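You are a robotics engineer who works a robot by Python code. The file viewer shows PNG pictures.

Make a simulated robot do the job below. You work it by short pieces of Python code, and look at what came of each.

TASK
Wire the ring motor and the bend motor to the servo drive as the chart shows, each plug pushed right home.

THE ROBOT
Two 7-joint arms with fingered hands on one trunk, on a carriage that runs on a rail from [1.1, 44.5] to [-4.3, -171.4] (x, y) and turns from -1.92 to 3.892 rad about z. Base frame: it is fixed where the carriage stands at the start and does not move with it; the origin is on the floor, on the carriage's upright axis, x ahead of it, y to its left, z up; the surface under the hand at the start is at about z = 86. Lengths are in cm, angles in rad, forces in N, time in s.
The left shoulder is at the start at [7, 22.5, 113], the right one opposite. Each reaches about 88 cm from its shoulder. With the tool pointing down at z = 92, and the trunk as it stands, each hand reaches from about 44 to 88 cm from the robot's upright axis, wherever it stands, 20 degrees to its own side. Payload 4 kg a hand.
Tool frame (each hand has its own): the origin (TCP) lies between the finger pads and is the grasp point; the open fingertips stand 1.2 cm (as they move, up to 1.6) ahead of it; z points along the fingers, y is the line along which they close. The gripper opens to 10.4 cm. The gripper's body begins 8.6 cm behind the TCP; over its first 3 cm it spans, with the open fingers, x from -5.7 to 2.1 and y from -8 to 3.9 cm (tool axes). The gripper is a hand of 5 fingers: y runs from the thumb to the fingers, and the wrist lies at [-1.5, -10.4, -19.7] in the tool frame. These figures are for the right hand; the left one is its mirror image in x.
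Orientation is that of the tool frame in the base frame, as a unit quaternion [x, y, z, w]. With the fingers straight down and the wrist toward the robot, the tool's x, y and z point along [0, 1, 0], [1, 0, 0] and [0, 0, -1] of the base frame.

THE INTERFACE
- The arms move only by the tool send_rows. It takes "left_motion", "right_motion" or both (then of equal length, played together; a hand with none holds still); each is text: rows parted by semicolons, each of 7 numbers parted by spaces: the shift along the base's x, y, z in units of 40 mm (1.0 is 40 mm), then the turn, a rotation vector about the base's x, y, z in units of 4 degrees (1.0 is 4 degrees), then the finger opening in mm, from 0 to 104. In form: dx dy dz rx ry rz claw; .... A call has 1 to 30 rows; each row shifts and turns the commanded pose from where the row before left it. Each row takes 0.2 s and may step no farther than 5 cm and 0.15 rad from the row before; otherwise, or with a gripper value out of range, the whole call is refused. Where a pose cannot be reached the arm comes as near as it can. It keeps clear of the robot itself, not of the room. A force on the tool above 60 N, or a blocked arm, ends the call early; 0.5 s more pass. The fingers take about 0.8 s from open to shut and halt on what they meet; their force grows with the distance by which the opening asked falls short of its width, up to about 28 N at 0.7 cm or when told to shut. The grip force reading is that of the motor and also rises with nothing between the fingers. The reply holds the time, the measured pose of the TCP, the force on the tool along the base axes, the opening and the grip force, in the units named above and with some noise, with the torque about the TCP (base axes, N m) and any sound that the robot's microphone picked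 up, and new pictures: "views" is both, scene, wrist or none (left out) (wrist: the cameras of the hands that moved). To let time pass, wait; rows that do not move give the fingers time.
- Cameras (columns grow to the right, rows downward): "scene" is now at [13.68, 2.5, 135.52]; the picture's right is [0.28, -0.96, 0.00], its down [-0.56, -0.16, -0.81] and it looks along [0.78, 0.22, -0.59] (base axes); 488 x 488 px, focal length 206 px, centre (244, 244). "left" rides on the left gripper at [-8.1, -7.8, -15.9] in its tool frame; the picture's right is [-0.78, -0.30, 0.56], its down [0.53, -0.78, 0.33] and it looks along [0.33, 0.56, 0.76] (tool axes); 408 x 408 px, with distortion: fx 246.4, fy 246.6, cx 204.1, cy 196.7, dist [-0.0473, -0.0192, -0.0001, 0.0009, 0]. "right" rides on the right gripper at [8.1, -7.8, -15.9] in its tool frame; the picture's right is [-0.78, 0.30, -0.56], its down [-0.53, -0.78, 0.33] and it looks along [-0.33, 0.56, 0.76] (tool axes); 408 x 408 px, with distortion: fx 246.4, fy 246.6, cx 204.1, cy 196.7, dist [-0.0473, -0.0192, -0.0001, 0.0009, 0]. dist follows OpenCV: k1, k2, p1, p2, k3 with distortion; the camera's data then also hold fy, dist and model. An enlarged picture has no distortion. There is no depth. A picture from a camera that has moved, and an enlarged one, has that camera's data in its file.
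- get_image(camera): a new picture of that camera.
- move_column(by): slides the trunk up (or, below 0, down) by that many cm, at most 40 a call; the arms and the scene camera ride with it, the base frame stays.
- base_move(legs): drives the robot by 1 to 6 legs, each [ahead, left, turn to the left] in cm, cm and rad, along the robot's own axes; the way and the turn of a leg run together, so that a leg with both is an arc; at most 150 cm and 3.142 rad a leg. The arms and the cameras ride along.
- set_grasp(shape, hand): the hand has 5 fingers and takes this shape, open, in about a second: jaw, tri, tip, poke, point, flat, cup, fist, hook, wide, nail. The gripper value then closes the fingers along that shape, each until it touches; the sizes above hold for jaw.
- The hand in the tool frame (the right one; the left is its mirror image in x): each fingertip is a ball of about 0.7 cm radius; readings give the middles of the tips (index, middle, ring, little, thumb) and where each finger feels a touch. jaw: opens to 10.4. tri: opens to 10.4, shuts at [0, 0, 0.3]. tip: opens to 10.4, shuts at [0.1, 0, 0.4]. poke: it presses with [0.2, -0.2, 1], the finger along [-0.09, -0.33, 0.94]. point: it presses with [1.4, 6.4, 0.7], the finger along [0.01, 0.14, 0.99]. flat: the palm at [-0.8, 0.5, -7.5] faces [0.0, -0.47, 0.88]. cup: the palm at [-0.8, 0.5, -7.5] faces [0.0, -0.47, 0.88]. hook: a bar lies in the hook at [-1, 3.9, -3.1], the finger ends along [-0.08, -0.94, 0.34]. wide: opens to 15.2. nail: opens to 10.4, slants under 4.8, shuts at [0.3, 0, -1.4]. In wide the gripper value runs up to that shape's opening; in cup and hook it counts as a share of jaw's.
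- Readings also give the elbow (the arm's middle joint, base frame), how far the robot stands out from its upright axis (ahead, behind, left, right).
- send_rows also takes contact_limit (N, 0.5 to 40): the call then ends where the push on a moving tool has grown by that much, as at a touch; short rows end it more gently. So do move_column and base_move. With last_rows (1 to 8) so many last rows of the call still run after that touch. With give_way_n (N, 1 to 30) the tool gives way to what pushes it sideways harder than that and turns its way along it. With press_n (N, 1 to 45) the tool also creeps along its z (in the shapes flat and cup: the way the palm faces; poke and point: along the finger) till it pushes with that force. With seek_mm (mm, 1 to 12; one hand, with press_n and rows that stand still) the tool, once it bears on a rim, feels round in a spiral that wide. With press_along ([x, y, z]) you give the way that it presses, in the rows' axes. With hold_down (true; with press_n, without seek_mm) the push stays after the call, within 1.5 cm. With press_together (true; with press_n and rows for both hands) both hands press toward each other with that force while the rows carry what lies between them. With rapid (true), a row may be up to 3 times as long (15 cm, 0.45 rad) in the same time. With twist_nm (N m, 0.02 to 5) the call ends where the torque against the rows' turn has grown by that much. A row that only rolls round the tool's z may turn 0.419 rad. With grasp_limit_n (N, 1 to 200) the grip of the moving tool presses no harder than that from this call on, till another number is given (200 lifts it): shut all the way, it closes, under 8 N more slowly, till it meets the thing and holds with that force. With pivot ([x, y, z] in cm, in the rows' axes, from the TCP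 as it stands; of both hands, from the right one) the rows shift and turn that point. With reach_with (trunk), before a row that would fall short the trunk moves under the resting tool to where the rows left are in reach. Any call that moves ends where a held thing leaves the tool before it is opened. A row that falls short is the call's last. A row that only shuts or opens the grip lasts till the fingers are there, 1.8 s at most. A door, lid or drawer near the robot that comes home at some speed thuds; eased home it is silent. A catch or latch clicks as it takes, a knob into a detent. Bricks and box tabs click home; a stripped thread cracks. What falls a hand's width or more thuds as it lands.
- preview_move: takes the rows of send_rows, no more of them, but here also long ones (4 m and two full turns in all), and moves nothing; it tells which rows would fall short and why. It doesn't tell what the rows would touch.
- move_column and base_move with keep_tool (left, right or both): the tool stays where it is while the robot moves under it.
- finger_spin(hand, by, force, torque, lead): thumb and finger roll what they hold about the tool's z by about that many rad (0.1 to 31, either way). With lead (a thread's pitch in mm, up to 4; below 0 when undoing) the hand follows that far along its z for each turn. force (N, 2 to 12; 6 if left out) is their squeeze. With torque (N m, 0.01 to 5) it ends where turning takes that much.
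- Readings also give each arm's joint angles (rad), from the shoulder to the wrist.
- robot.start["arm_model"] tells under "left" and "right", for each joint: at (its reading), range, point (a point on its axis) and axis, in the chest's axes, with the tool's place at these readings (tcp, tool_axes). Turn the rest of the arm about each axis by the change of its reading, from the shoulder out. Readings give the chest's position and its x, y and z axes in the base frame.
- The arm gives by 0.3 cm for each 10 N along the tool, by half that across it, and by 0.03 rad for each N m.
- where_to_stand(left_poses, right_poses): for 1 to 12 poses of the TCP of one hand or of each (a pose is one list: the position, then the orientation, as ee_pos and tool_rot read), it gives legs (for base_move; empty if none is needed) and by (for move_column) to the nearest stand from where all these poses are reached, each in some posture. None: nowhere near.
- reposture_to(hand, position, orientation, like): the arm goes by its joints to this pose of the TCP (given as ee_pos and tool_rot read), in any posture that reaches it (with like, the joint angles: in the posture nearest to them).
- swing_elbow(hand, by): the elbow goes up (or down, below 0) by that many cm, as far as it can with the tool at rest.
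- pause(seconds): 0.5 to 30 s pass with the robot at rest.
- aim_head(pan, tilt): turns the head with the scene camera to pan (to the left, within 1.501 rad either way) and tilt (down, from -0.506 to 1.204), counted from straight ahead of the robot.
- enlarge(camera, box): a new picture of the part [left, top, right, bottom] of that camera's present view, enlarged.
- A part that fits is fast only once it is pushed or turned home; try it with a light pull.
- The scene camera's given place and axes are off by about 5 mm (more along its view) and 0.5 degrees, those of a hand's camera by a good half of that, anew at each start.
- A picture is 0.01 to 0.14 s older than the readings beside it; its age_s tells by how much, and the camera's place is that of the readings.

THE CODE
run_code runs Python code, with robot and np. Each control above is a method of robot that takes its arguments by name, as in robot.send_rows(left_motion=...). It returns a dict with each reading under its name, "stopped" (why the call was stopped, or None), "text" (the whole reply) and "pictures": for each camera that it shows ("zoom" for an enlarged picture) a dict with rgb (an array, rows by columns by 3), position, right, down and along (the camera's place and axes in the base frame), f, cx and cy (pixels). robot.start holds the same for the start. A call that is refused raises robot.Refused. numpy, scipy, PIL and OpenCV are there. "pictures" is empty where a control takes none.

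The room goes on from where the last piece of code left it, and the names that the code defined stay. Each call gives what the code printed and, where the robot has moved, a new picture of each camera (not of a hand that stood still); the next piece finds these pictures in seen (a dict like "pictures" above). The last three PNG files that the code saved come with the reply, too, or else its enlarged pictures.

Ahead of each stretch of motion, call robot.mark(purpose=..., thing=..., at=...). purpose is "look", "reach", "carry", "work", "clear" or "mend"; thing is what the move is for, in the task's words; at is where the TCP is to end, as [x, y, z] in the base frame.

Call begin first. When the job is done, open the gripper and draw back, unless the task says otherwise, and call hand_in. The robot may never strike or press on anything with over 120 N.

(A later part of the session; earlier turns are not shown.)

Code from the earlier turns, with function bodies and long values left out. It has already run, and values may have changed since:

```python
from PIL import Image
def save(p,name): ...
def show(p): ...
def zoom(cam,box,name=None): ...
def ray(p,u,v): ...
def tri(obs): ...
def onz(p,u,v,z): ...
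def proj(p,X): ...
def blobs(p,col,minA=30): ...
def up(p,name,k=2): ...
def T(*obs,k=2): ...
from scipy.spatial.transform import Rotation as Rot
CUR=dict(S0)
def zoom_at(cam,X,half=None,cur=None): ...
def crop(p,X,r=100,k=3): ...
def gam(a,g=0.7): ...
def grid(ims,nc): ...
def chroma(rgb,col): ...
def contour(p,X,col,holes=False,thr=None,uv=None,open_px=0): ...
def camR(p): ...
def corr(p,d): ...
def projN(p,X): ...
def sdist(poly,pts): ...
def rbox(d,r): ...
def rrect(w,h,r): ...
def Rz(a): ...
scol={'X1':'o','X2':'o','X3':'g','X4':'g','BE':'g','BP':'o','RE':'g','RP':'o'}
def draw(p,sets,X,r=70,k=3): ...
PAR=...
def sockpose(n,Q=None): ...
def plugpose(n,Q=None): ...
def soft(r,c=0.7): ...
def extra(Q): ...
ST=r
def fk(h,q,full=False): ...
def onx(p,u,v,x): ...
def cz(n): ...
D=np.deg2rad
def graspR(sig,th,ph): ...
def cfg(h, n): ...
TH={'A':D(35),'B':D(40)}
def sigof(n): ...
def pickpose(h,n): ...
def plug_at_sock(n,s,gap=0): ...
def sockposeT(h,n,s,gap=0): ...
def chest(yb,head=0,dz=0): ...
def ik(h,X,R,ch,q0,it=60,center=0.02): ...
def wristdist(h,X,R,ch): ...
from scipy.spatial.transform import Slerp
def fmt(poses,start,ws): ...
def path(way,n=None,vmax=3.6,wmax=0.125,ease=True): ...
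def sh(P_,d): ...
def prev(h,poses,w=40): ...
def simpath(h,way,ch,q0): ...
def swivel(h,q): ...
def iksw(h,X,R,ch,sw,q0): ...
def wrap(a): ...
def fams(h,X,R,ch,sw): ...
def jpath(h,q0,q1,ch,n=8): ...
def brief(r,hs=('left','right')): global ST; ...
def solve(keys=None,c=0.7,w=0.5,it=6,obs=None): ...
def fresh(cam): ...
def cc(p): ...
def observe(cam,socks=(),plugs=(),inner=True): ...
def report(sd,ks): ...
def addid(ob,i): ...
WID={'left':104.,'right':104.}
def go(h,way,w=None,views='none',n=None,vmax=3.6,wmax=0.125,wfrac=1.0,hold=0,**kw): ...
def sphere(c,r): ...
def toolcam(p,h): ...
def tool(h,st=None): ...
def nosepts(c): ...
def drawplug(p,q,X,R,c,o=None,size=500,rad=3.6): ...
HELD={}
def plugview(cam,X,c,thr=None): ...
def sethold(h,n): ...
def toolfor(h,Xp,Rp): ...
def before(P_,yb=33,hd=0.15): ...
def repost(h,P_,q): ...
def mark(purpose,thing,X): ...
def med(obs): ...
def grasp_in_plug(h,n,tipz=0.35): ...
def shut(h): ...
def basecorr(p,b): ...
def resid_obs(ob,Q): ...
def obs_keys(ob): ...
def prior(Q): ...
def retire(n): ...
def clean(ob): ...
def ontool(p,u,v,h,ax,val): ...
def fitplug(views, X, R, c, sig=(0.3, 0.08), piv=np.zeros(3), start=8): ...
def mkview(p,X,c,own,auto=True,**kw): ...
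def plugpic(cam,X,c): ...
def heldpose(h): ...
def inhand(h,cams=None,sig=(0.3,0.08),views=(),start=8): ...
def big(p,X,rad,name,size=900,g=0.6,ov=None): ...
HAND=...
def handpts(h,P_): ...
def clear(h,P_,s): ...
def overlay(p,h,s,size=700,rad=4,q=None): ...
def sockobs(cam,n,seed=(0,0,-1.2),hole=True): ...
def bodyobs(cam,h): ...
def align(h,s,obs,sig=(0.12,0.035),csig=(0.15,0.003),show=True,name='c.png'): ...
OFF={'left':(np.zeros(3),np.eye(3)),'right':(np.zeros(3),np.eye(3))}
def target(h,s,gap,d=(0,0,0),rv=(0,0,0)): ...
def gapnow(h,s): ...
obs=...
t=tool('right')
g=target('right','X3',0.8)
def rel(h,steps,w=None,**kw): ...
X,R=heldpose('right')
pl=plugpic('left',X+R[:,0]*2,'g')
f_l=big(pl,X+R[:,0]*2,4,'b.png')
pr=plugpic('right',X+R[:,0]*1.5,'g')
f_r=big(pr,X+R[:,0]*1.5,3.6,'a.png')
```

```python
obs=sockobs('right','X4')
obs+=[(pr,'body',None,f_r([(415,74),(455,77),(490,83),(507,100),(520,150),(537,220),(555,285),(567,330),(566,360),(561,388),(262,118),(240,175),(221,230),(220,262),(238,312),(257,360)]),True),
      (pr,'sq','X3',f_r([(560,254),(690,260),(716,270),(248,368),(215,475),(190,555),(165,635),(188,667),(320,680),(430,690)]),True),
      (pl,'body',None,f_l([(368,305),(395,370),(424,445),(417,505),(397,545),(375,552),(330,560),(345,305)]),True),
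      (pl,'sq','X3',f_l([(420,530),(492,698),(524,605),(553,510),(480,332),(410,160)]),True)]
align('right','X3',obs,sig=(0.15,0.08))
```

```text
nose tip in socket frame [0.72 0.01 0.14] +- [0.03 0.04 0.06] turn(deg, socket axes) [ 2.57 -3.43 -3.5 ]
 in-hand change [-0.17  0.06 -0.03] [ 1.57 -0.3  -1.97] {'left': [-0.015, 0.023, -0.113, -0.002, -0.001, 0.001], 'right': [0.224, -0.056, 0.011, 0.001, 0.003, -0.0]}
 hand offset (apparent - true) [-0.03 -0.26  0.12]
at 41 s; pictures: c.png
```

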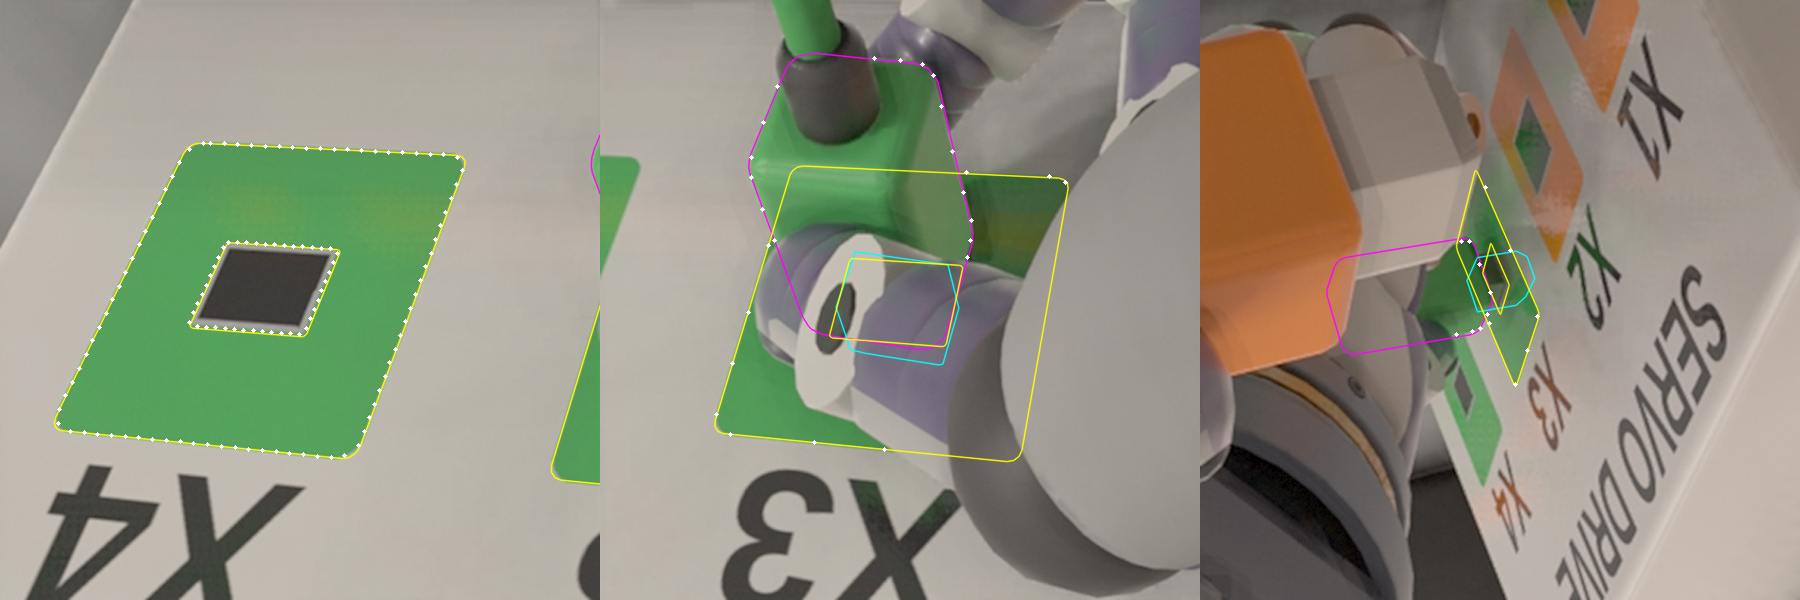

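```python
r=rel('right',[(0.1,-0.06,0.04)]*2+[(0.12,0,0)]*4+[(0,0,0)]*2,contact_limit=12)
gapnow('right','X3')
X,R=heldpose('right')
pl=plugpic('left',X+R[:,0]*2,'g');f_l=big(pl,X+R[:,0]*2,4,'b.png')
pr=plugpic('right',X+R[:,0]*1.5,'g');f_r=big(pr,X+R[:,0]*1.5,3.6,'a.png')
```

```text
t 42.3 stopped: None | robot [0.69, 30.62, 0.143] chest [0.47, 30.63, 112.88] out [75.5, 50.0, 51.7, 223.1]
  right pos [74.7, 27.15, 90.97] F [-22.6, 0.3, -0.7] T [-0.05, 0.08, -0.03] w 1.12 grip 28.2 q [1.449, -0.094, -1.663, 0.63, 0.806, -1.609, -1.307] elbow [43.12, 19.38, 108.54]
    tips [0.15, 1.16, 0.45] [0.37, -1.33, 0.17]
  * left_mean force [-0.18, 0.31, -0.23]
  * left_touch [[0.02, 1.32, 0.29], None, None, None, [-0.02, -1.09, 0.25]]
  * right_mean force [-22.25, -0.06, -0.72]
  * right_touch [[0.11, 0.92, 0.48], None, None, None, [0.26, -0.96, 0.32]]
  * right joints allow a turn about the tool's z of [2.967, -0.175]
  * heard snap
  nose tip (in, left, up) [ 1.36 -0.17  0.19]
at 42 s; pictures: scene, right, b.png, a.png
```

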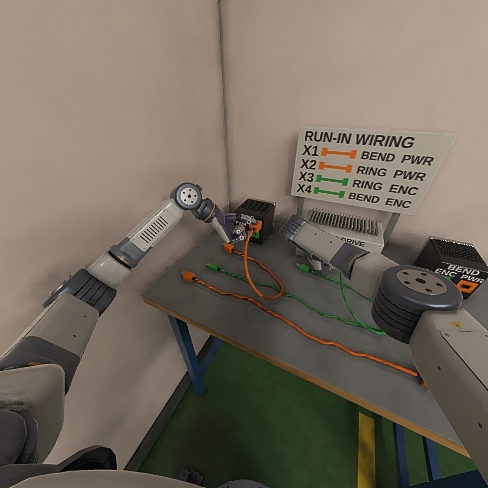

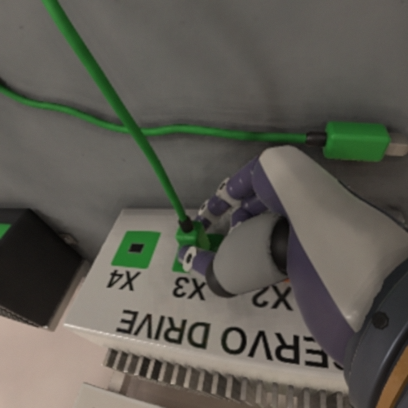

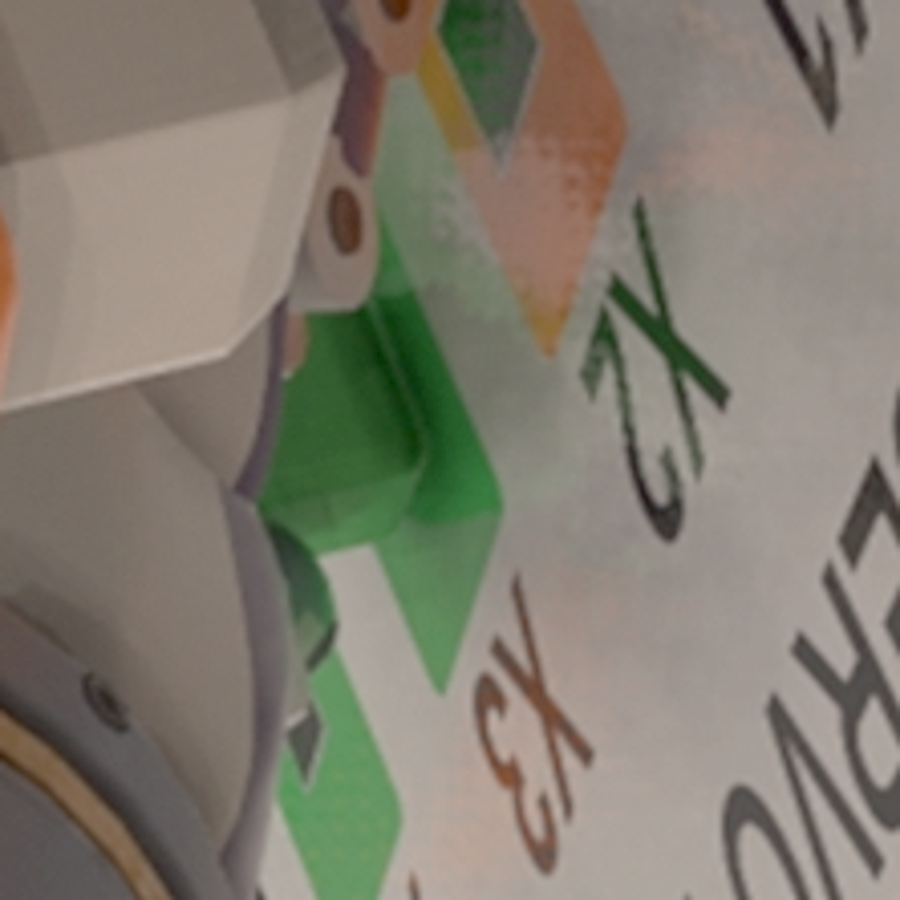

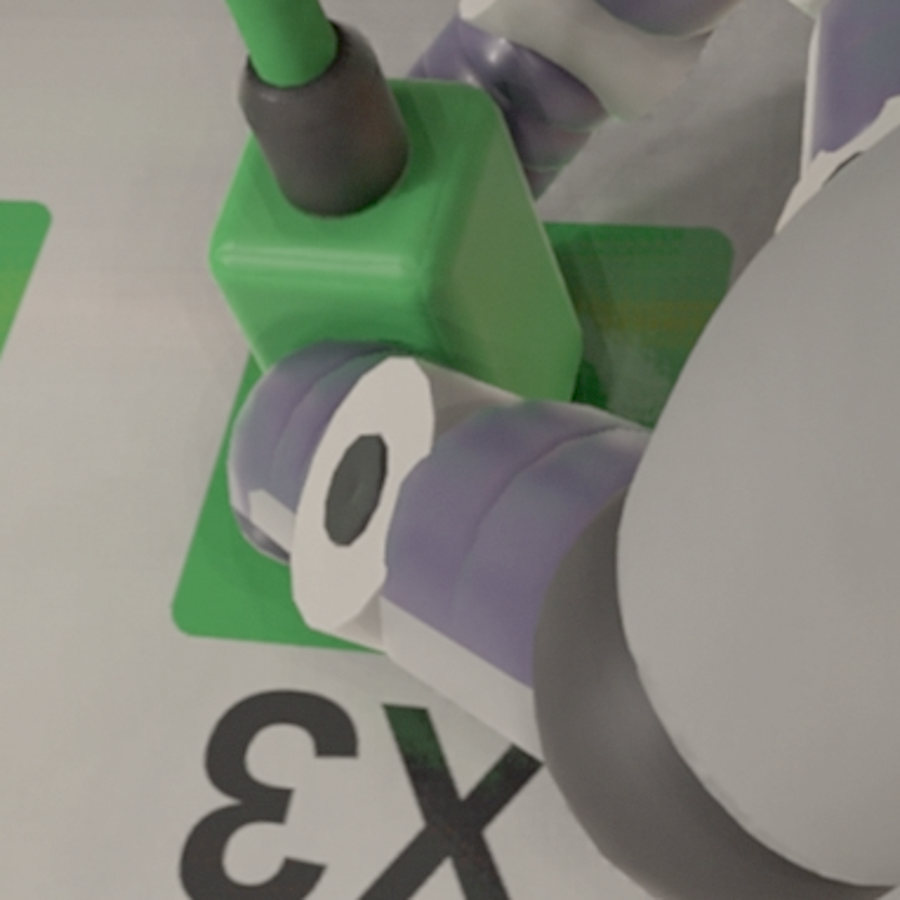

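```python
mark('work','light pull on the green plug in X3',tool('right')[0]-[0.2,0,0])
r=rel('right',[(-0.4,0,0),(-0.4,0,0),(-0.3,0,0),(-0.2,0,0)]+[(0,0,0)]*3)
gapnow('right','X3')
```

```text
t 44.2 stopped: None | robot [0.69, 30.62, 0.143] chest [0.77, 30.67, 112.99] out [75.1, 50.0, 51.7, 223.1]
  right pos [74.32, 27.01, 90.86] F [1.5, 1.0, 0.7] T [-0.05, 0.01, 0.01] w 1.14 grip 27.4 q [1.452, -0.051, -1.662, 0.726, 0.796, -1.637, -1.269] elbow [43.74, 17.47, 108.65]
    tips [0.12, 1.17, 0.39] [0.13, -1.46, 0.14]
  * left_mean force [-0.47, -0.13, -0.58]
  * left_touch [[-0.04, 1.35, 0.31], None, None, None, [-0.11, -1.08, 0.32]]
  * right_mean force [1.54, 1.64, 1.28]
  * right_touch [[-0.03, 0.77, 0.37], None, None, None, [0.12, -1.04, 0.31]]
  * right joints allow a turn about the tool's z of [2.967, -0.175]
  nose tip (in, left, up) [ 1.11 -0.13  0.12]
at 44 s; pictures: scene, right, left
```

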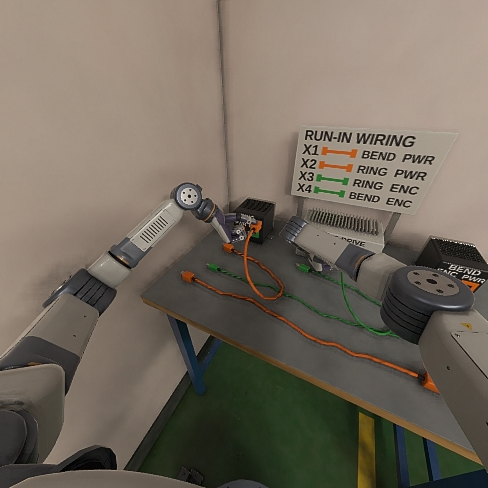

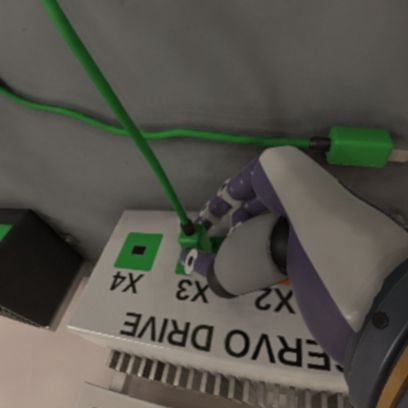

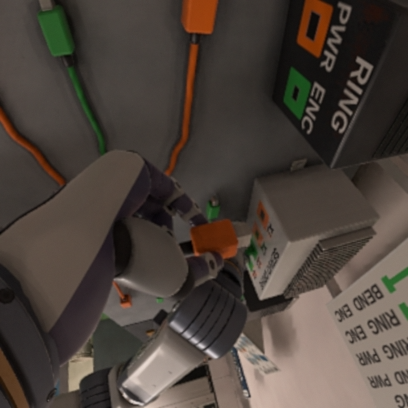

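```python
r=rel('right',[(-0.16,0,0)]+[(0,0,0)]*2)
gapnow('right','X3')
X,R=heldpose('right')
pl=plugpic('left',X+R[:,0]*2,'g');f_l=big(pl,X+R[:,0]*2,4,'b.png')
new,ims=observe('right',[],['G1L']);print(med(new));Image.fromarray(grid(ims,1)).save('a.png')
```

```text
t 45.0 stopped: None | robot [0.69, 30.62, 0.143] chest [0.8, 30.64, 112.99] out [75.1, 50.0, 51.7, 223.1]
  right pos [74.31, 27.01, 90.87] F [3.8, 1.1, 1.5] T [0.0, -0.03, 0.01] w 1.13 grip 27.9 q [1.452, -0.051, -1.662, 0.728, 0.796, -1.639, -1.269] elbow [43.74, 17.47, 108.65]
    tips [0.12, 1.17, 0.39] [0.13, -1.46, 0.14]
  * left_mean force [-0.28, 0.01, 0.34]
  * left_touch [[-0.07, 1.31, 0.34], None, None, None, [0.01, -1.08, 0.32]]
  * right_mean force [3.27, 0.61, 0.85]
  * right_touch [[0.17, 0.76, 0.27], None, None, None, [0.04, -1.02, 0.26]]
  * right joints allow a turn about the tool's z of [2.967, -0.175]
  nose tip (in, left, up) [ 1.09 -0.14  0.12]
[57.2]
at 45 s; pictures: scene, b.png, a.png
```

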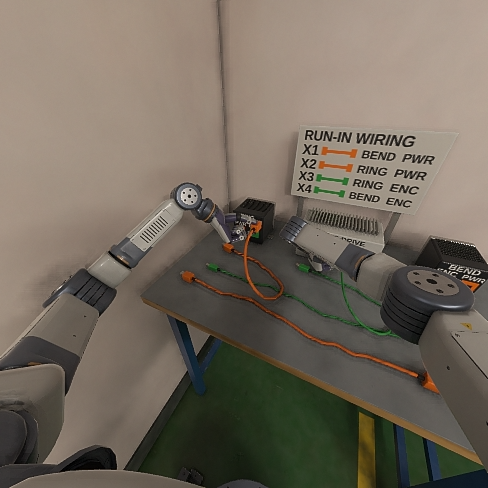

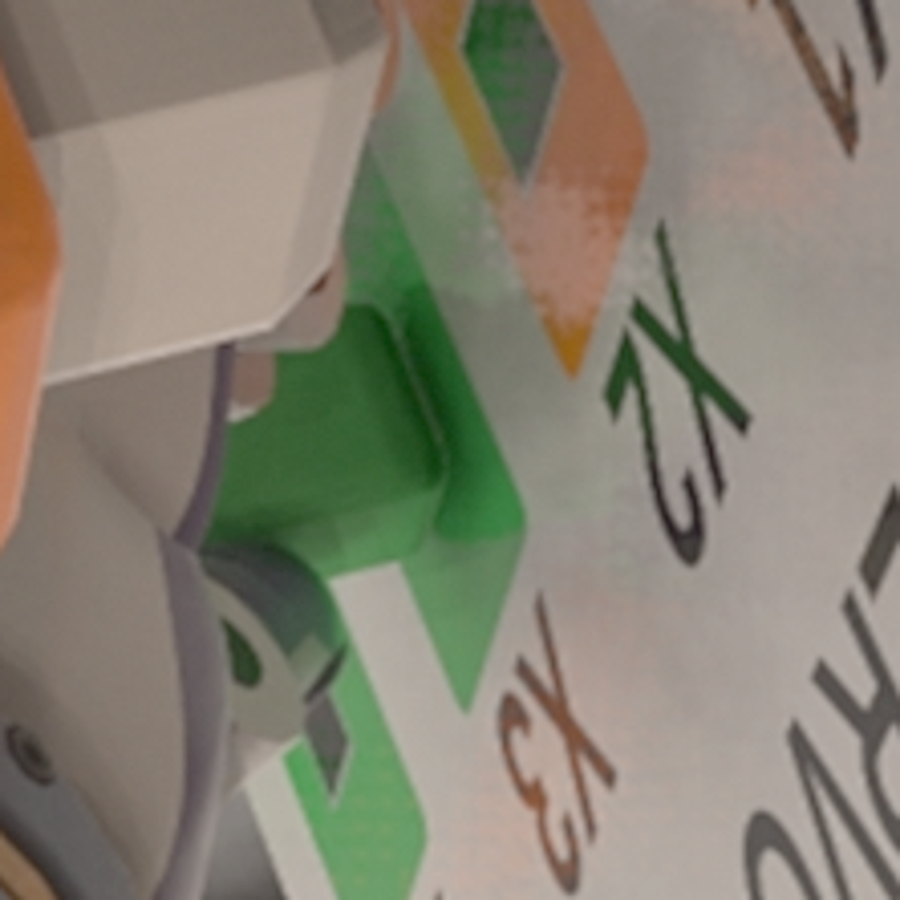

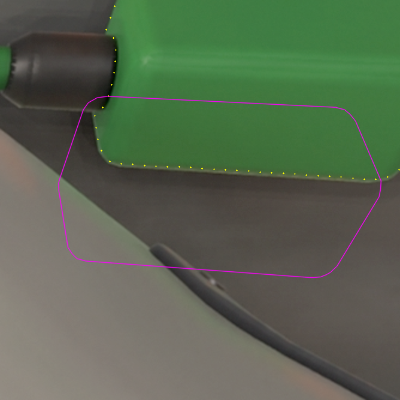

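```python
def relocate(n,cams,guess=None,name='a.png',keep=False):
    retire(n)
    if guess is not None: PAR[n]=np.array(guess,float)
    for it in range(2):
        vs=[mkview(plugpic(cam,plugpose(n)[0],n[0].lower()),plugpose(n)[0],n[0].lower(),False) for cam in cams]
        for v in vs: v['o']=clean(('plug',0,0,v['p'],v['o']))[4];v['slack']=0.1
        for k in range(2):
            X,R=plugpose(n)
            (X2,R2),x,sd,inl,qs=fitplug(vs,X,R,n[0].lower(),sig=([3,3,0.02],[0.005,0.005,0.5]),start=8) if (it or k) else fitfar(vs,X,R,n)
            PAR[n]=np.array([X2[0],X2[1],np.arctan2(R2[1,0],R2[0,0])])
    print(n,PAR[n],'sd',sd[:2],np.rad2deg(sd[5]),'inl %.2f'%inl,'slack',x[6:])
    ims=[drawplug(v['p'],q,X2,R2,n[0].lower(),v['o']) for v,q in zip(vs,qs)]
    if name: Image.fromarray(grid(ims,3)).save(name)
    return ims
def fitfar(vs,X,R,n):
    Xc=np.mean([onz(v['q'],*(v['o'].min(0)+v['o'].max(0))/2,X[2]) for v in vs],0)
    return fitplug(vs,Xc,R,n[0].lower(),sig=([3,3,0.02],[0.005,0.005,0.5]),start=8)
fresh('right');print(onz(cc(dict(CUR['right'],cam='right')),361,146,86.9))
relocate('G1L',['right','scene'],guess=[69.9,37.9,1.45])
TH['A']=D(32)
pk=pickpose('right','G1L');print(pk[0])
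CH=(np.array([0.82,30.7,112.96]),Rz(0.143))
q0=np.array(ST['right_joint angles']);q1=fams('right',*sh(pk,[-1,0,6]),CH,1.4)[1];print(q0,q1)
def Rq(h,q): return CH[1]@fk(h,q)[1]
R0=tool('right')[1]
for t in(0.25,0.5,0.75,1):
    Rm=Rq('right',q0+(q1-q0)*t);Rsl=Slerp([0,1],Rot.from_matrix([R0,pk[1]]))(t).as_matrix();print(t,Rm[:,2],Rm[:,1],np.rad2deg(Rot.from_matrix(Rm@Rsl.T).magnitude()))
print(np.rad2deg(Rot.from_matrix(pk[1]@R0.T).magnitude()))
```

```text
[69.68 38.05 86.9 ]
G1L [69.68 37.89  1.41] sd [0.07 0.07] 0.5199856423527661 inl 0.86 slack [ 0.   -0.08 -0.02  0.  ]
[69.52 37.27 87.36]
[ 1.45 -0.05 -1.66  0.73  0.8  -1.64 -1.27] [ 1.34  0.52 -1.42  1.67  0.57 -1.13  1.84]
0.25 [ 0.38 -0.85 -0.36] [ 0.42  0.51 -0.75] 16.497638895027666
0.5 [ 0.21 -0.63 -0.75] [ 0.8   0.55 -0.24] 22.545880968150257
0.75 [ 0.17 -0.11 -0.98] [0.97 0.21 0.15] 16.72675721015505
1 [ 0.22  0.49 -0.84] [ 0.96 -0.24  0.12] 9.833179921774091e-14
172.11938513518948
at 45 s; pictures: a.png
```

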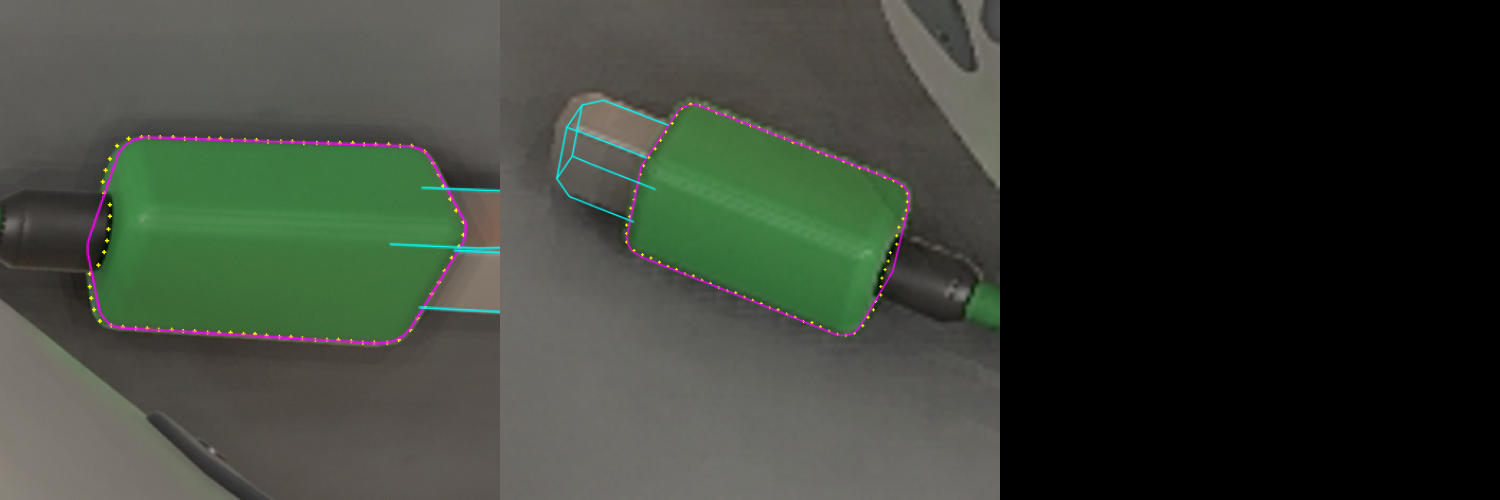

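```python
def boxd(c,lo,hi): return np.linalg.norm(np.maximum(0,np.maximum(np.array(lo)-c,c-np.array(hi))),axis=-1)
DEV={'drive':([76.5,16.8,86],[92,42.7,100.5]),'ring':([77.4,56.5,86],[97,69,99.3]),'bend':([75.7,-9,86],[90,2.7,97.8])}
PLUGGED=['X3']
def check(h,poses,other=None):
    out={}
    for i,P_ in enumerate(poses):
        c,r_=handpts(h,P_);s=1 if h=='left' else -1
        c=np.vstack([c,P_[0]+np.array([[1.5*s,-10.44,-19.7],[1.5*s,-7.1,-15.3],[1.5*s,-3,-11.5],[4*s,-1,-10]])@P_[1].T]);r_=np.r_[r_,6.5,4.5,3.5,2]
        d={'table':c[:,2]-r_-86}
        for k,(lo,hi) in DEV.items(): d[k]=boxd(c,lo,hi)-r_
        for sname in PLUGGED:
            Xs=sockpose(sname)[0];w=1.2 if scol[sname]=='o' else .9
            d[sname]=boxd(c,Xs+[-3.4,-w,-w],Xs+[0,w,w])-r_;d[sname+'cab']=boxd(c,Xs+[-11,-.4,-1.2],Xs+[-3.4,.4,.4])-r_
        for k,v in d.items():
            j=int(np.argmin(v))
            if k not in out or v[j]<out[k][0]: out[k]=(round(float(v[j]),1),'row',i,'pt',j)
    print(out)
t0=tool('right');R0=t0[1]
def Rpart(Ra,Rb,t): return Slerp([0,1],Rot.from_matrix([Ra,Rb]))(t).as_matrix()
way=[sh(t0,[-1.6,3.0,0.3]),(t0[0]+[-4,6,4.5],Rpart(R0,pk[1],0.06)),(np.array([68.3,35.5,98.]),Rpart(R0,pk[1],0.5)),(pk[0]+[-0.6,0,7],Rpart(R0,pk[1],0.92)),sh(pk,[0,0,3])]
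ps_=path([t0]+way,wmax=0.135);print(len(ps_));check('right',ps_[2:]);check('right',[pk])
prev('right',way+[pk],32)
print([np.round(handpts('right',p)[0][-1]).tolist() for p in ps_[::3]])
```

```text
29
{'table': (3.1, 'row', 0, 'pt', 2), 'drive': (2.6, 'row', 0, 'pt', 9), 'ring': (13.0, 'row', 0, 'pt', 15), 'bend': (25.8, 'row', 26, 'pt', 11), 'X3': (3.0, 'row', 0, 'pt', 0), 'X3cab': (2.9, 'row', 26, 'pt', 11)}
{'table': (0.2, 'row', 0, 'pt', 12), 'drive': (3.9, 'row', 0, 'pt', 2), 'ring': (19.7, 'row', 0, 'pt', 0), 'bend': (25.8, 'row', 0, 'pt', 11), 'X3': (3.5, 'row', 0, 'pt', 8), 'X3cab': (0.6, 'row', 0, 'pt', 11)}
right every row is in reach
right fingertips at the last pose, as now bent (base frame): [[70.6, 37.2, 87.2], [67.7, 33.6, 91.8], [67.1, 31.9, 91.4], [66.7, 30.7, 91.2], [68.1, 37.7, 87.0]]
[[58.0, 35.0, 101.0], [55.0, 40.0, 106.0], [55.0, 42.0, 108.0], [56.0, 43.0, 110.0], [57.0, 44.0, 112.0], [58.0, 43.0, 114.0], [59.0, 42.0, 114.0], [59.0, 41.0, 113.0], [59.0, 39.0, 112.0], [59.0, 38.0, 108.0]]
at 45 s; pictures: scene
```

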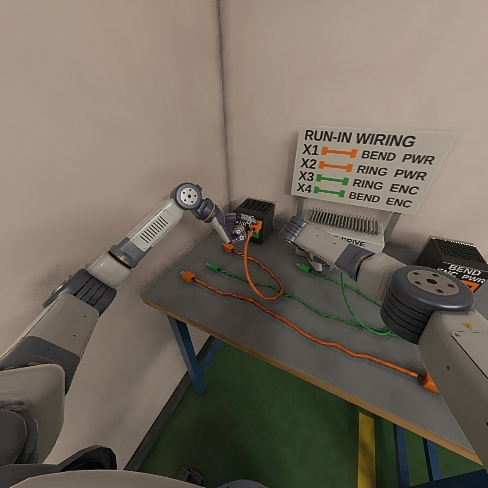

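```python
mark('clear','let go of the green plug in X3',way[0][0])
r=rel('right',[(0.18,0,0),(0,0,0)],w=32)
mark('reach','left plug of the far green cable',pk[0])
r=go('right',way,wmax=0.135)
relocate('G1L',['right'],name='a.png')
fresh('scene');up(zoom('scene',[270,200,400,330]),'b.png')
```

```text
t 45.9 stopped: None | robot [0.69, 30.61, 0.143] chest [0.77, 30.63, 112.99] out [75.2, 50.0, 51.6, 223.1]
  right pos [74.31, 27.0, 90.85] F [0.9, 0.3, -0.3] T [0.02, 0.02, 0.01] w 3.18 grip 0.0 q [1.452, -0.052, -1.66, 0.724, 0.796, -1.637, -1.271] elbow [43.66, 17.89, 108.51]
    tips [-0.05, 2.47, 0.41] [0.01, -2.52, 0.28]
  * left_touch [[0.02, 1.24, 0.3], None, None, None, [0.03, -1.09, 0.33]]
  * right joints allow a turn about the tool's z of [2.967, -0.175]
t 52.1 stopped: None | robot [0.69, 30.62, 0.143] chest [0.77, 30.6, 112.59] out [72.8, 50.0, 51.7, 223.1]
  right pos [69.42, 37.11, 90.47] F [-0.6, -0.2, -0.1] T [-0.02, -0.02, -0.05] w 3.36 grip 0.2 q [1.094, 0.45, -1.141, 1.62, 0.429, -1.169, 1.651] elbow [40.86, 0.34, 99.2]
    tips [-0.05, 2.47, 0.41] [0.01, -2.52, 0.28]
  * left_touch [[-0.05, 1.38, 0.3], None, None, None, [0.05, -1.13, 0.28]]
  * right joints allow a turn about the tool's z of [2.443, -1.047]
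  rows 29 err [-0.01 -0.05  0.11] [0.001, -0.004, 0.001]
G1L [69.8  37.85  1.41] sd [0.1  0.11] 0.7458643358931152 inl 0.57 slack [-0.    0.03]
at 52 s; pictures: scene, right, a.png, b.png
```

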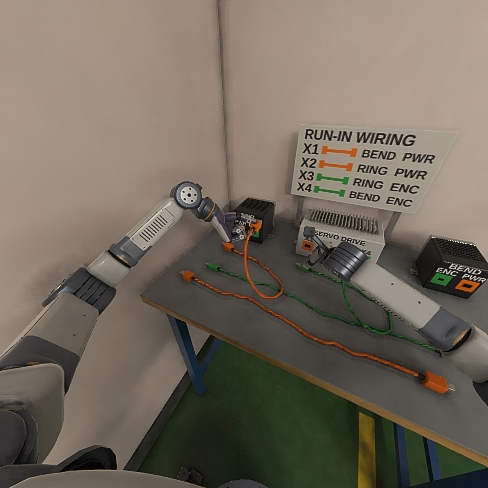

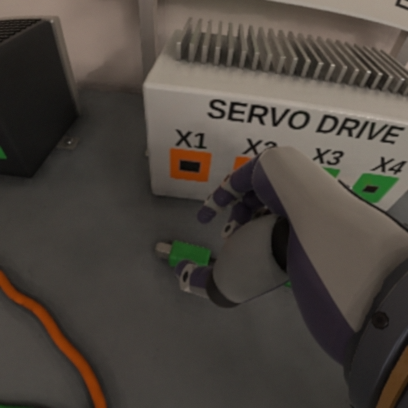

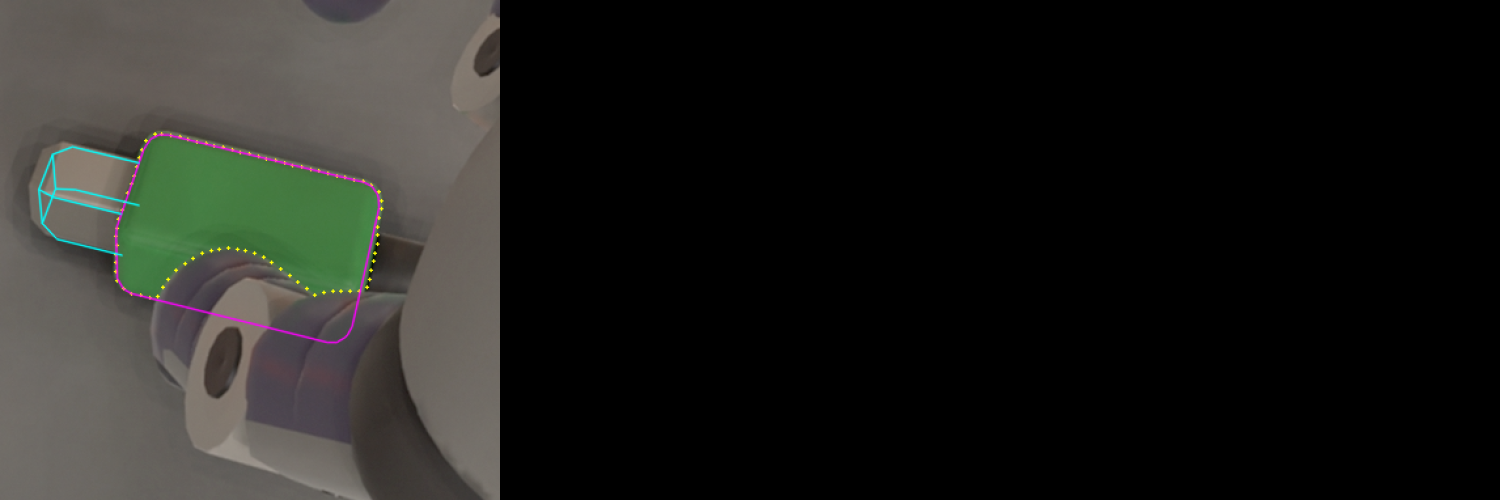

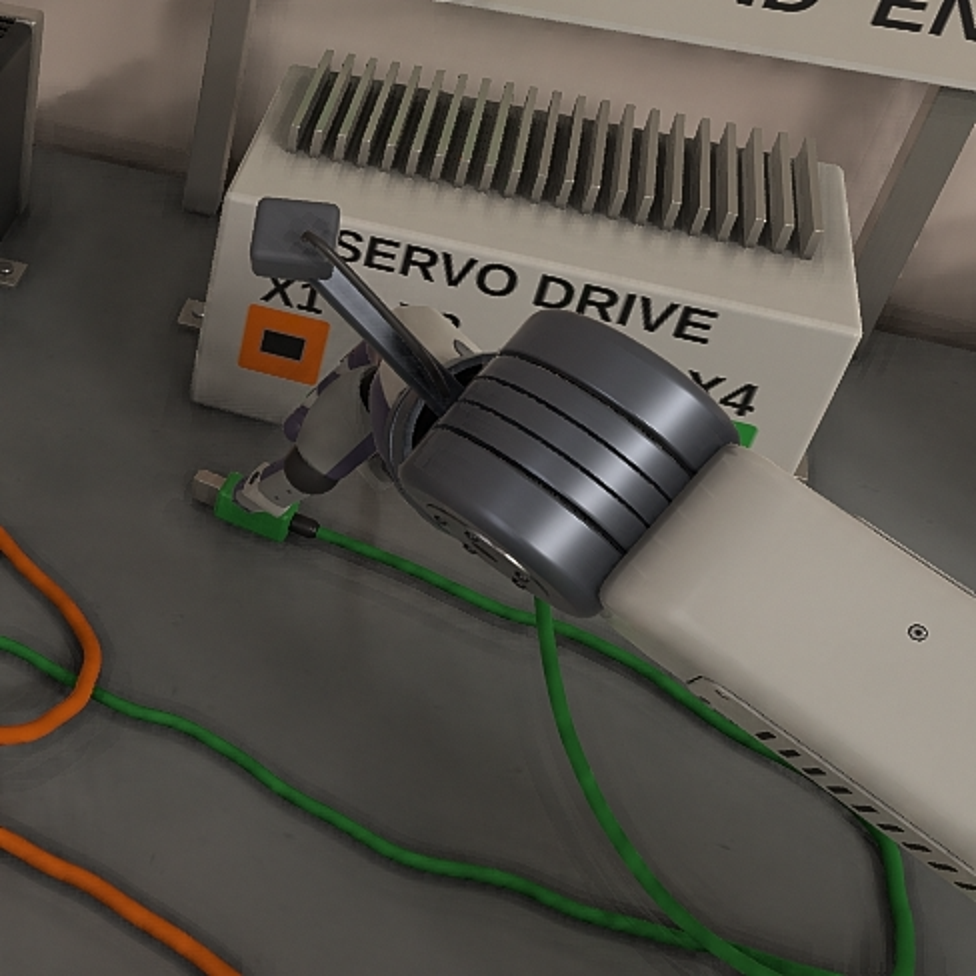

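```python
def pick(h,n,w,dz=0.0):
    pk=sh(pickpose(h,n),[0,0,dz])
    r=go(h,[pk],w=w,n=4,wfrac=0.75,contact_limit=5)
    if r['stopped'] is not None: return False
    shut(h);sethold(h,n);OFF[h]=(np.zeros(3),np.eye(3));return True
if pick('right','G1L',31):
    ims=inhand('right');print(HELD['right']);Image.fromarray(grid(ims,1)).save('a.png')
```

```text
t 53.9 stopped: None | robot [0.69, 30.61, 0.143] chest [0.77, 30.65, 112.9] out [72.9, 49.9, 51.7, 223.1]
  right pos [69.54, 37.16, 87.4] F [-1.1, -0.4, 3.8] T [0.02, 0.09, 0.02] w 3.13 grip 0.0 q [1.054, 0.445, -1.166, 1.581, 0.384, -1.107, 1.674] elbow [40.45, 0.58, 97.94]
    tips [-0.01, 2.28, 0.44] [0.11, -2.29, 0.29]
  * left_touch [[0.04, 1.34, 0.3], None, None, None, [0.02, -1.11, 0.22]]
  * right_touch [None, None, None, None, [-0.46, -2.47, 1.12]]
  * right joints allow a turn about the tool's z of [2.269, -2.793]
  rows 4 err [-0.08  0.05  0.22] [0.002, -0.004, -0.004]
t 55.5 stopped: None | robot [0.69, 30.62, 0.143] chest [0.79, 30.67, 112.89] out [72.1, 50.0, 51.7, 223.1]
  right pos [69.61, 37.23, 87.34] F [0.4, 0.4, 3.5] T [0.04, 0.02, -0.04] w 0.88 grip 28.3 q [1.054, 0.443, -1.166, 1.576, 0.393, -1.108, 1.669] elbow [40.42, 0.25, 98.2]
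    tips [0.08, 1.06, 0.43] [0.15, -1.55, 0.29]
  * left_mean force [-0.05, 0.14, -0.4]
  * left_touch [[0.03, 1.3, 0.22], None, None, None, [-0.03, -1.14, 0.29]]
  * right_mean force [-0.61, 0.1, 3.16]
  * right_touch [[0.07, 0.81, 0.44], None, None, None, [0.18, -1.16, 0.39]]
  * right joints allow a turn about the tool's z of [2.269, -2.793]
 in hand: shift [0.   0.21 0.18] turn deg [-2.11 -1.39  0.03] sd [0.02 0.07 0.11] [3.01 2.12 1.38] inl 0.69 slack [ 0. -0.]
('G1L', array([ 0.26, -0.23,  0.58]), array([[ 0.86, -0.02,  0.51],
       [-0.07, -0.99,  0.08],
       [ 0.5 , -0.11, -0.86]]))
at 55 s; pictures: scene, right, a.png
```

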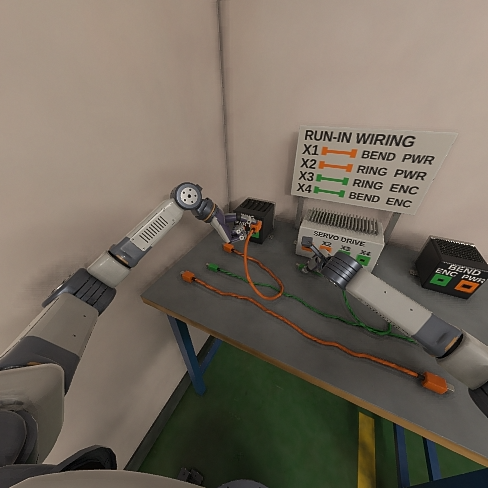

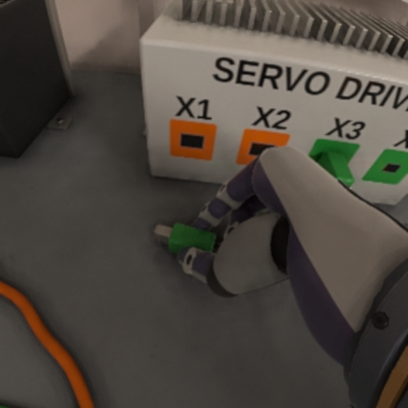

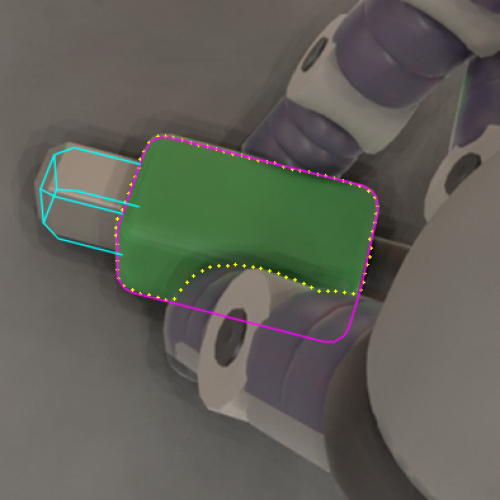

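```python
HAND[12,3]=0.95
skR=toolfor('right',*plug_at_sock('G1L','RE'));print(skR[0]);check('right',[skR])
t0=tool('right');wait=(np.array([62.,24,104]),skR[1])
way=[sh(t0,[-1.5,-1,6]),(np.array([64.5,31,100]),Rpart(t0[1],skR[1],0.45)),wait]
check('right',path([t0]+way));prev('right',way,0)
mark('carry','left plug of the far green cable, held aside before RING ENC',wait[0])
r=go('right',way,vmax=3.0,wmax=0.115)
fresh('scene');up(zoom('scene',[200,190,420,410]),'b.png')
```

```text
[75.26 59.37 90.8 ]
{'table': (1.4, 'row', 0, 'pt', 2), 'drive': (-0.8, 'row', 0, 'pt', 14), 'ring': (0.9, 'row', 0, 'pt', 12), 'bend': (36.3, 'row', 0, 'pt', 14), 'X3': (13.8, 'row', 0, 'pt', 14), 'X3cab': (14.5, 'row', 0, 'pt', 15)}
{'table': (1.4, 'row', 0, 'pt', 12), 'drive': (4.1, 'row', 0, 'pt', 2), 'ring': (19.9, 'row', 0, 'pt', 0), 'bend': (19.1, 'row', 21, 'pt', 14), 'X3': (4.0, 'row', 0, 'pt', 11), 'X3cab': (1.5, 'row', 0, 'pt', 11)}
right every row is in reach
right fingertips at the last pose, as now bent (base frame): [[62.2, 24.0, 102.6], [58.4, 19.8, 104.8], [56.7, 20.1, 105.2], [55.6, 20.1, 105.4], [62.4, 24.1, 105.2]]
t 60.8 stopped: None | robot [0.69, 30.62, 0.143] chest [0.81, 30.6, 113.09] out [68.5, 50.0, 51.7, 223.1]
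  right pos [62.12, 23.89, 103.56] F [0.3, 0.0, -0.8] T [-0.02, -0.05, 0.0] w 1.02 grip 12.5 q [0.75, 0.593, -0.269, 1.946, 1.189, -1.592, 3.005] elbow [34.37, -6.18, 93.58]
    tips [0.08, 1.06, 0.43] [0.17, -1.62, 0.3]
  * left_touch [[0.04, 1.27, 0.3], None, None, None, [-0.13, -1.08, 0.31]]
  * right_touch [[0.07, 0.73, 0.38], None, None, None, [0.17, -1.12, 0.36]]
  * right joints allow a turn about the tool's z of [0.175, -6.283]
  rows 24 err [ 0.06 -0.23 -0.27] [-0.002, -0.001, 0.002]
at 61 s; pictures: scene, right, b.png
```

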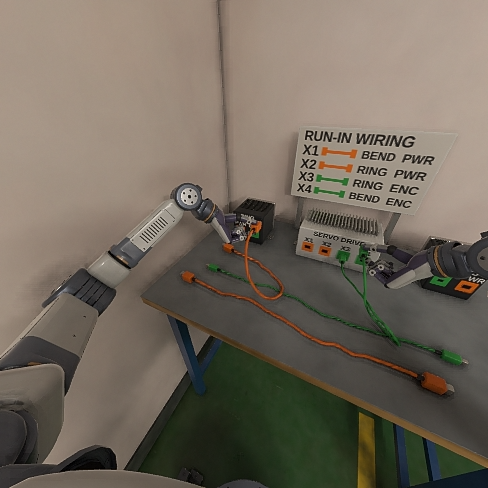

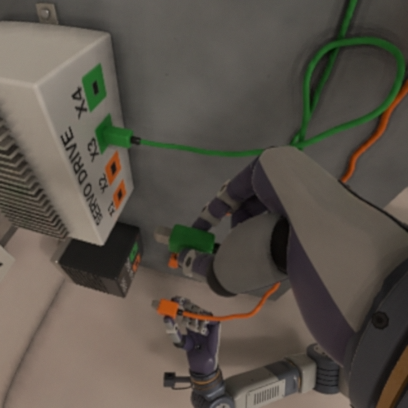

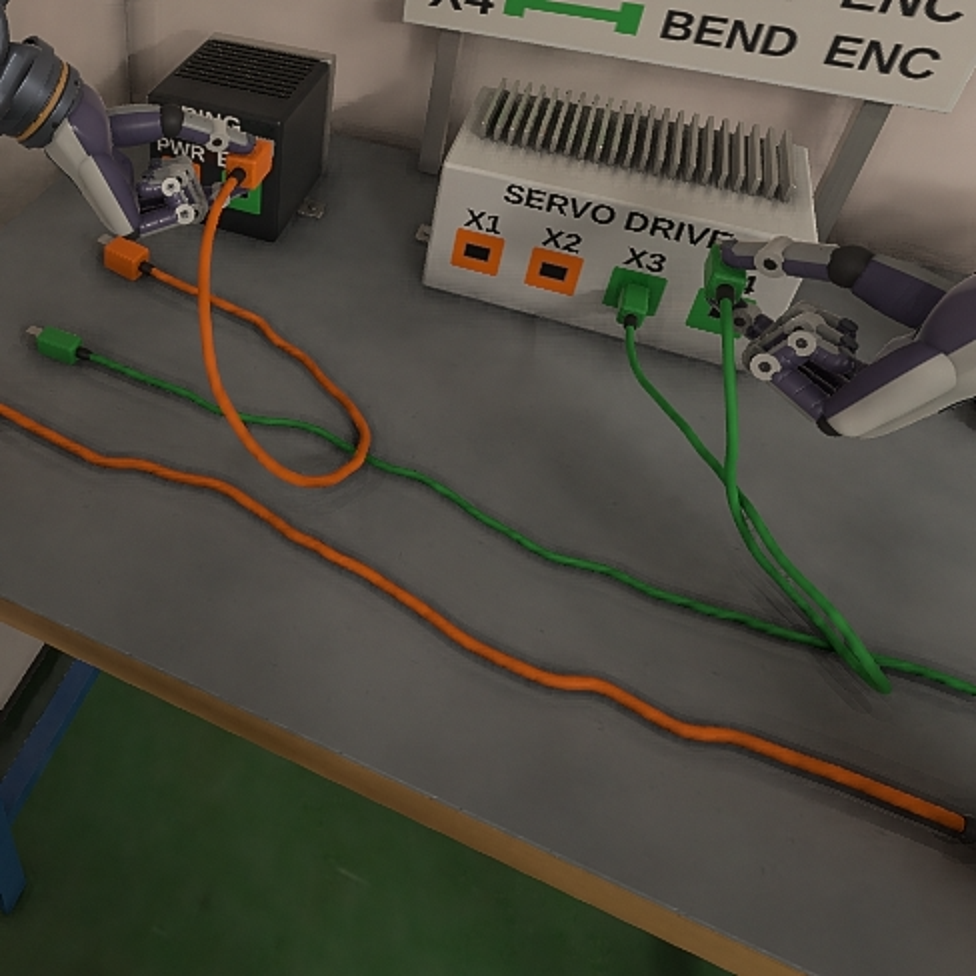

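```python
ims=inhand('left',['left','right','scene']);print(HELD['left'])
Image.fromarray(grid(ims,3)).save('a.png')
pre=target('left','X2',2.2);t0=tool('left')
way=[(np.array([66.5,40,96.5]),pre[1]),sh(pre,[-3.2,0.6,0.7]),sh(pre,[-1.8,0.05,0]),pre]
check('left',path([t0]+way)+[target('left','X2',0)]);prev('left',way+[target('left','X2',0)],0)
mark('carry','right plug of the far orange cable to X2',pre[0])
r=go('left',way,n=18,hold=1)
def look(h,cams,rad=3.6):
    X,R=heldpose(h);c=HELD[h][0][0].lower();out=[]
    for cam,nm in zip(cams,['a.png','b.png','c.png']):
        C=X+R[:,0]*1.6;p0=fresh(cam);dist=np.linalg.norm(C-p0['position']);dz=(C-p0['position'])@p0['along']
        p=zoom_at(cam,C,int(max(41 if cam=='scene' else 34,p0['f']*(rad+.3)/dz)));out+=[p,big(p,C,rad,nm)]
    return out
pl,f_l,pr,f_r,ps,f_s=look('left',['left','right','scene'])
```

```text
in hand: shift [ 0.28 -0.19  0.07] turn deg [-2.44 -3.37  3.34] sd [0.02 0.04 0.07] [1.34 0.72 0.74] inl 0.42 slack [ 0.    0.    0.16 -0.12 -0.07 -0.01]
('O1R', array([-0.34, -0.09,  0.94]), array([[-0.82,  0.02, -0.57],
       [-0.03,  1.  ,  0.08],
       [ 0.57,  0.08, -0.82]]))
{'table': (1.5, 'row', 10, 'pt', 2), 'drive': (1.0, 'row', 10, 'pt', 12), 'ring': (4.6, 'row', 10, 'pt', 14), 'bend': (29.4, 'row', 10, 'pt', 12), 'X3': (4.5, 'row', 10, 'pt', 12), 'X3cab': (5.1, 'row', 9, 'pt', 12)}
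left every row is in reach
left fingertips at the last pose, as now bent (base frame): [[74.5, 33.1, 89.5], [70.6, 37.6, 92.0], [68.8, 37.2, 92.1], [67.5, 37.1, 92.3], [74.7, 32.9, 92.6]]
t 65.0 stopped: None | robot [0.69, 30.62, 0.143] chest [0.81, 30.58, 113.04] out [72.3, 50.0, 37.5, 223.1]
  left pos [72.3, 33.31, 91.2] F [0.4, -0.2, 0.0] T [0.02, 0.01, 0.03] w 1.79 grip 27.5 q [1.056, 0.211, -0.925, 1.173, 1.236, -1.025, 2.655] elbow [33.28, 63.67, 97.42]
    tips [0.1, 1.65, 0.38] [-0.05, -1.56, 0.28]
  * left_touch [[0.03, 1.33, 0.31], None, None, None, [-0.03, -1.1, 0.29]]
  * right_touch [[0.14, 0.79, 0.4], None, None, None, [0.27, -0.95, 0.36]]
  * left joints allow a turn about the tool's z of [1.745, -1.047]
  rows 19 err [ 0.16  0.01 -0.03] [0.003, 0.0, 0.004]
at 65 s; pictures: scene, left, a.png, b.png, c.png
```

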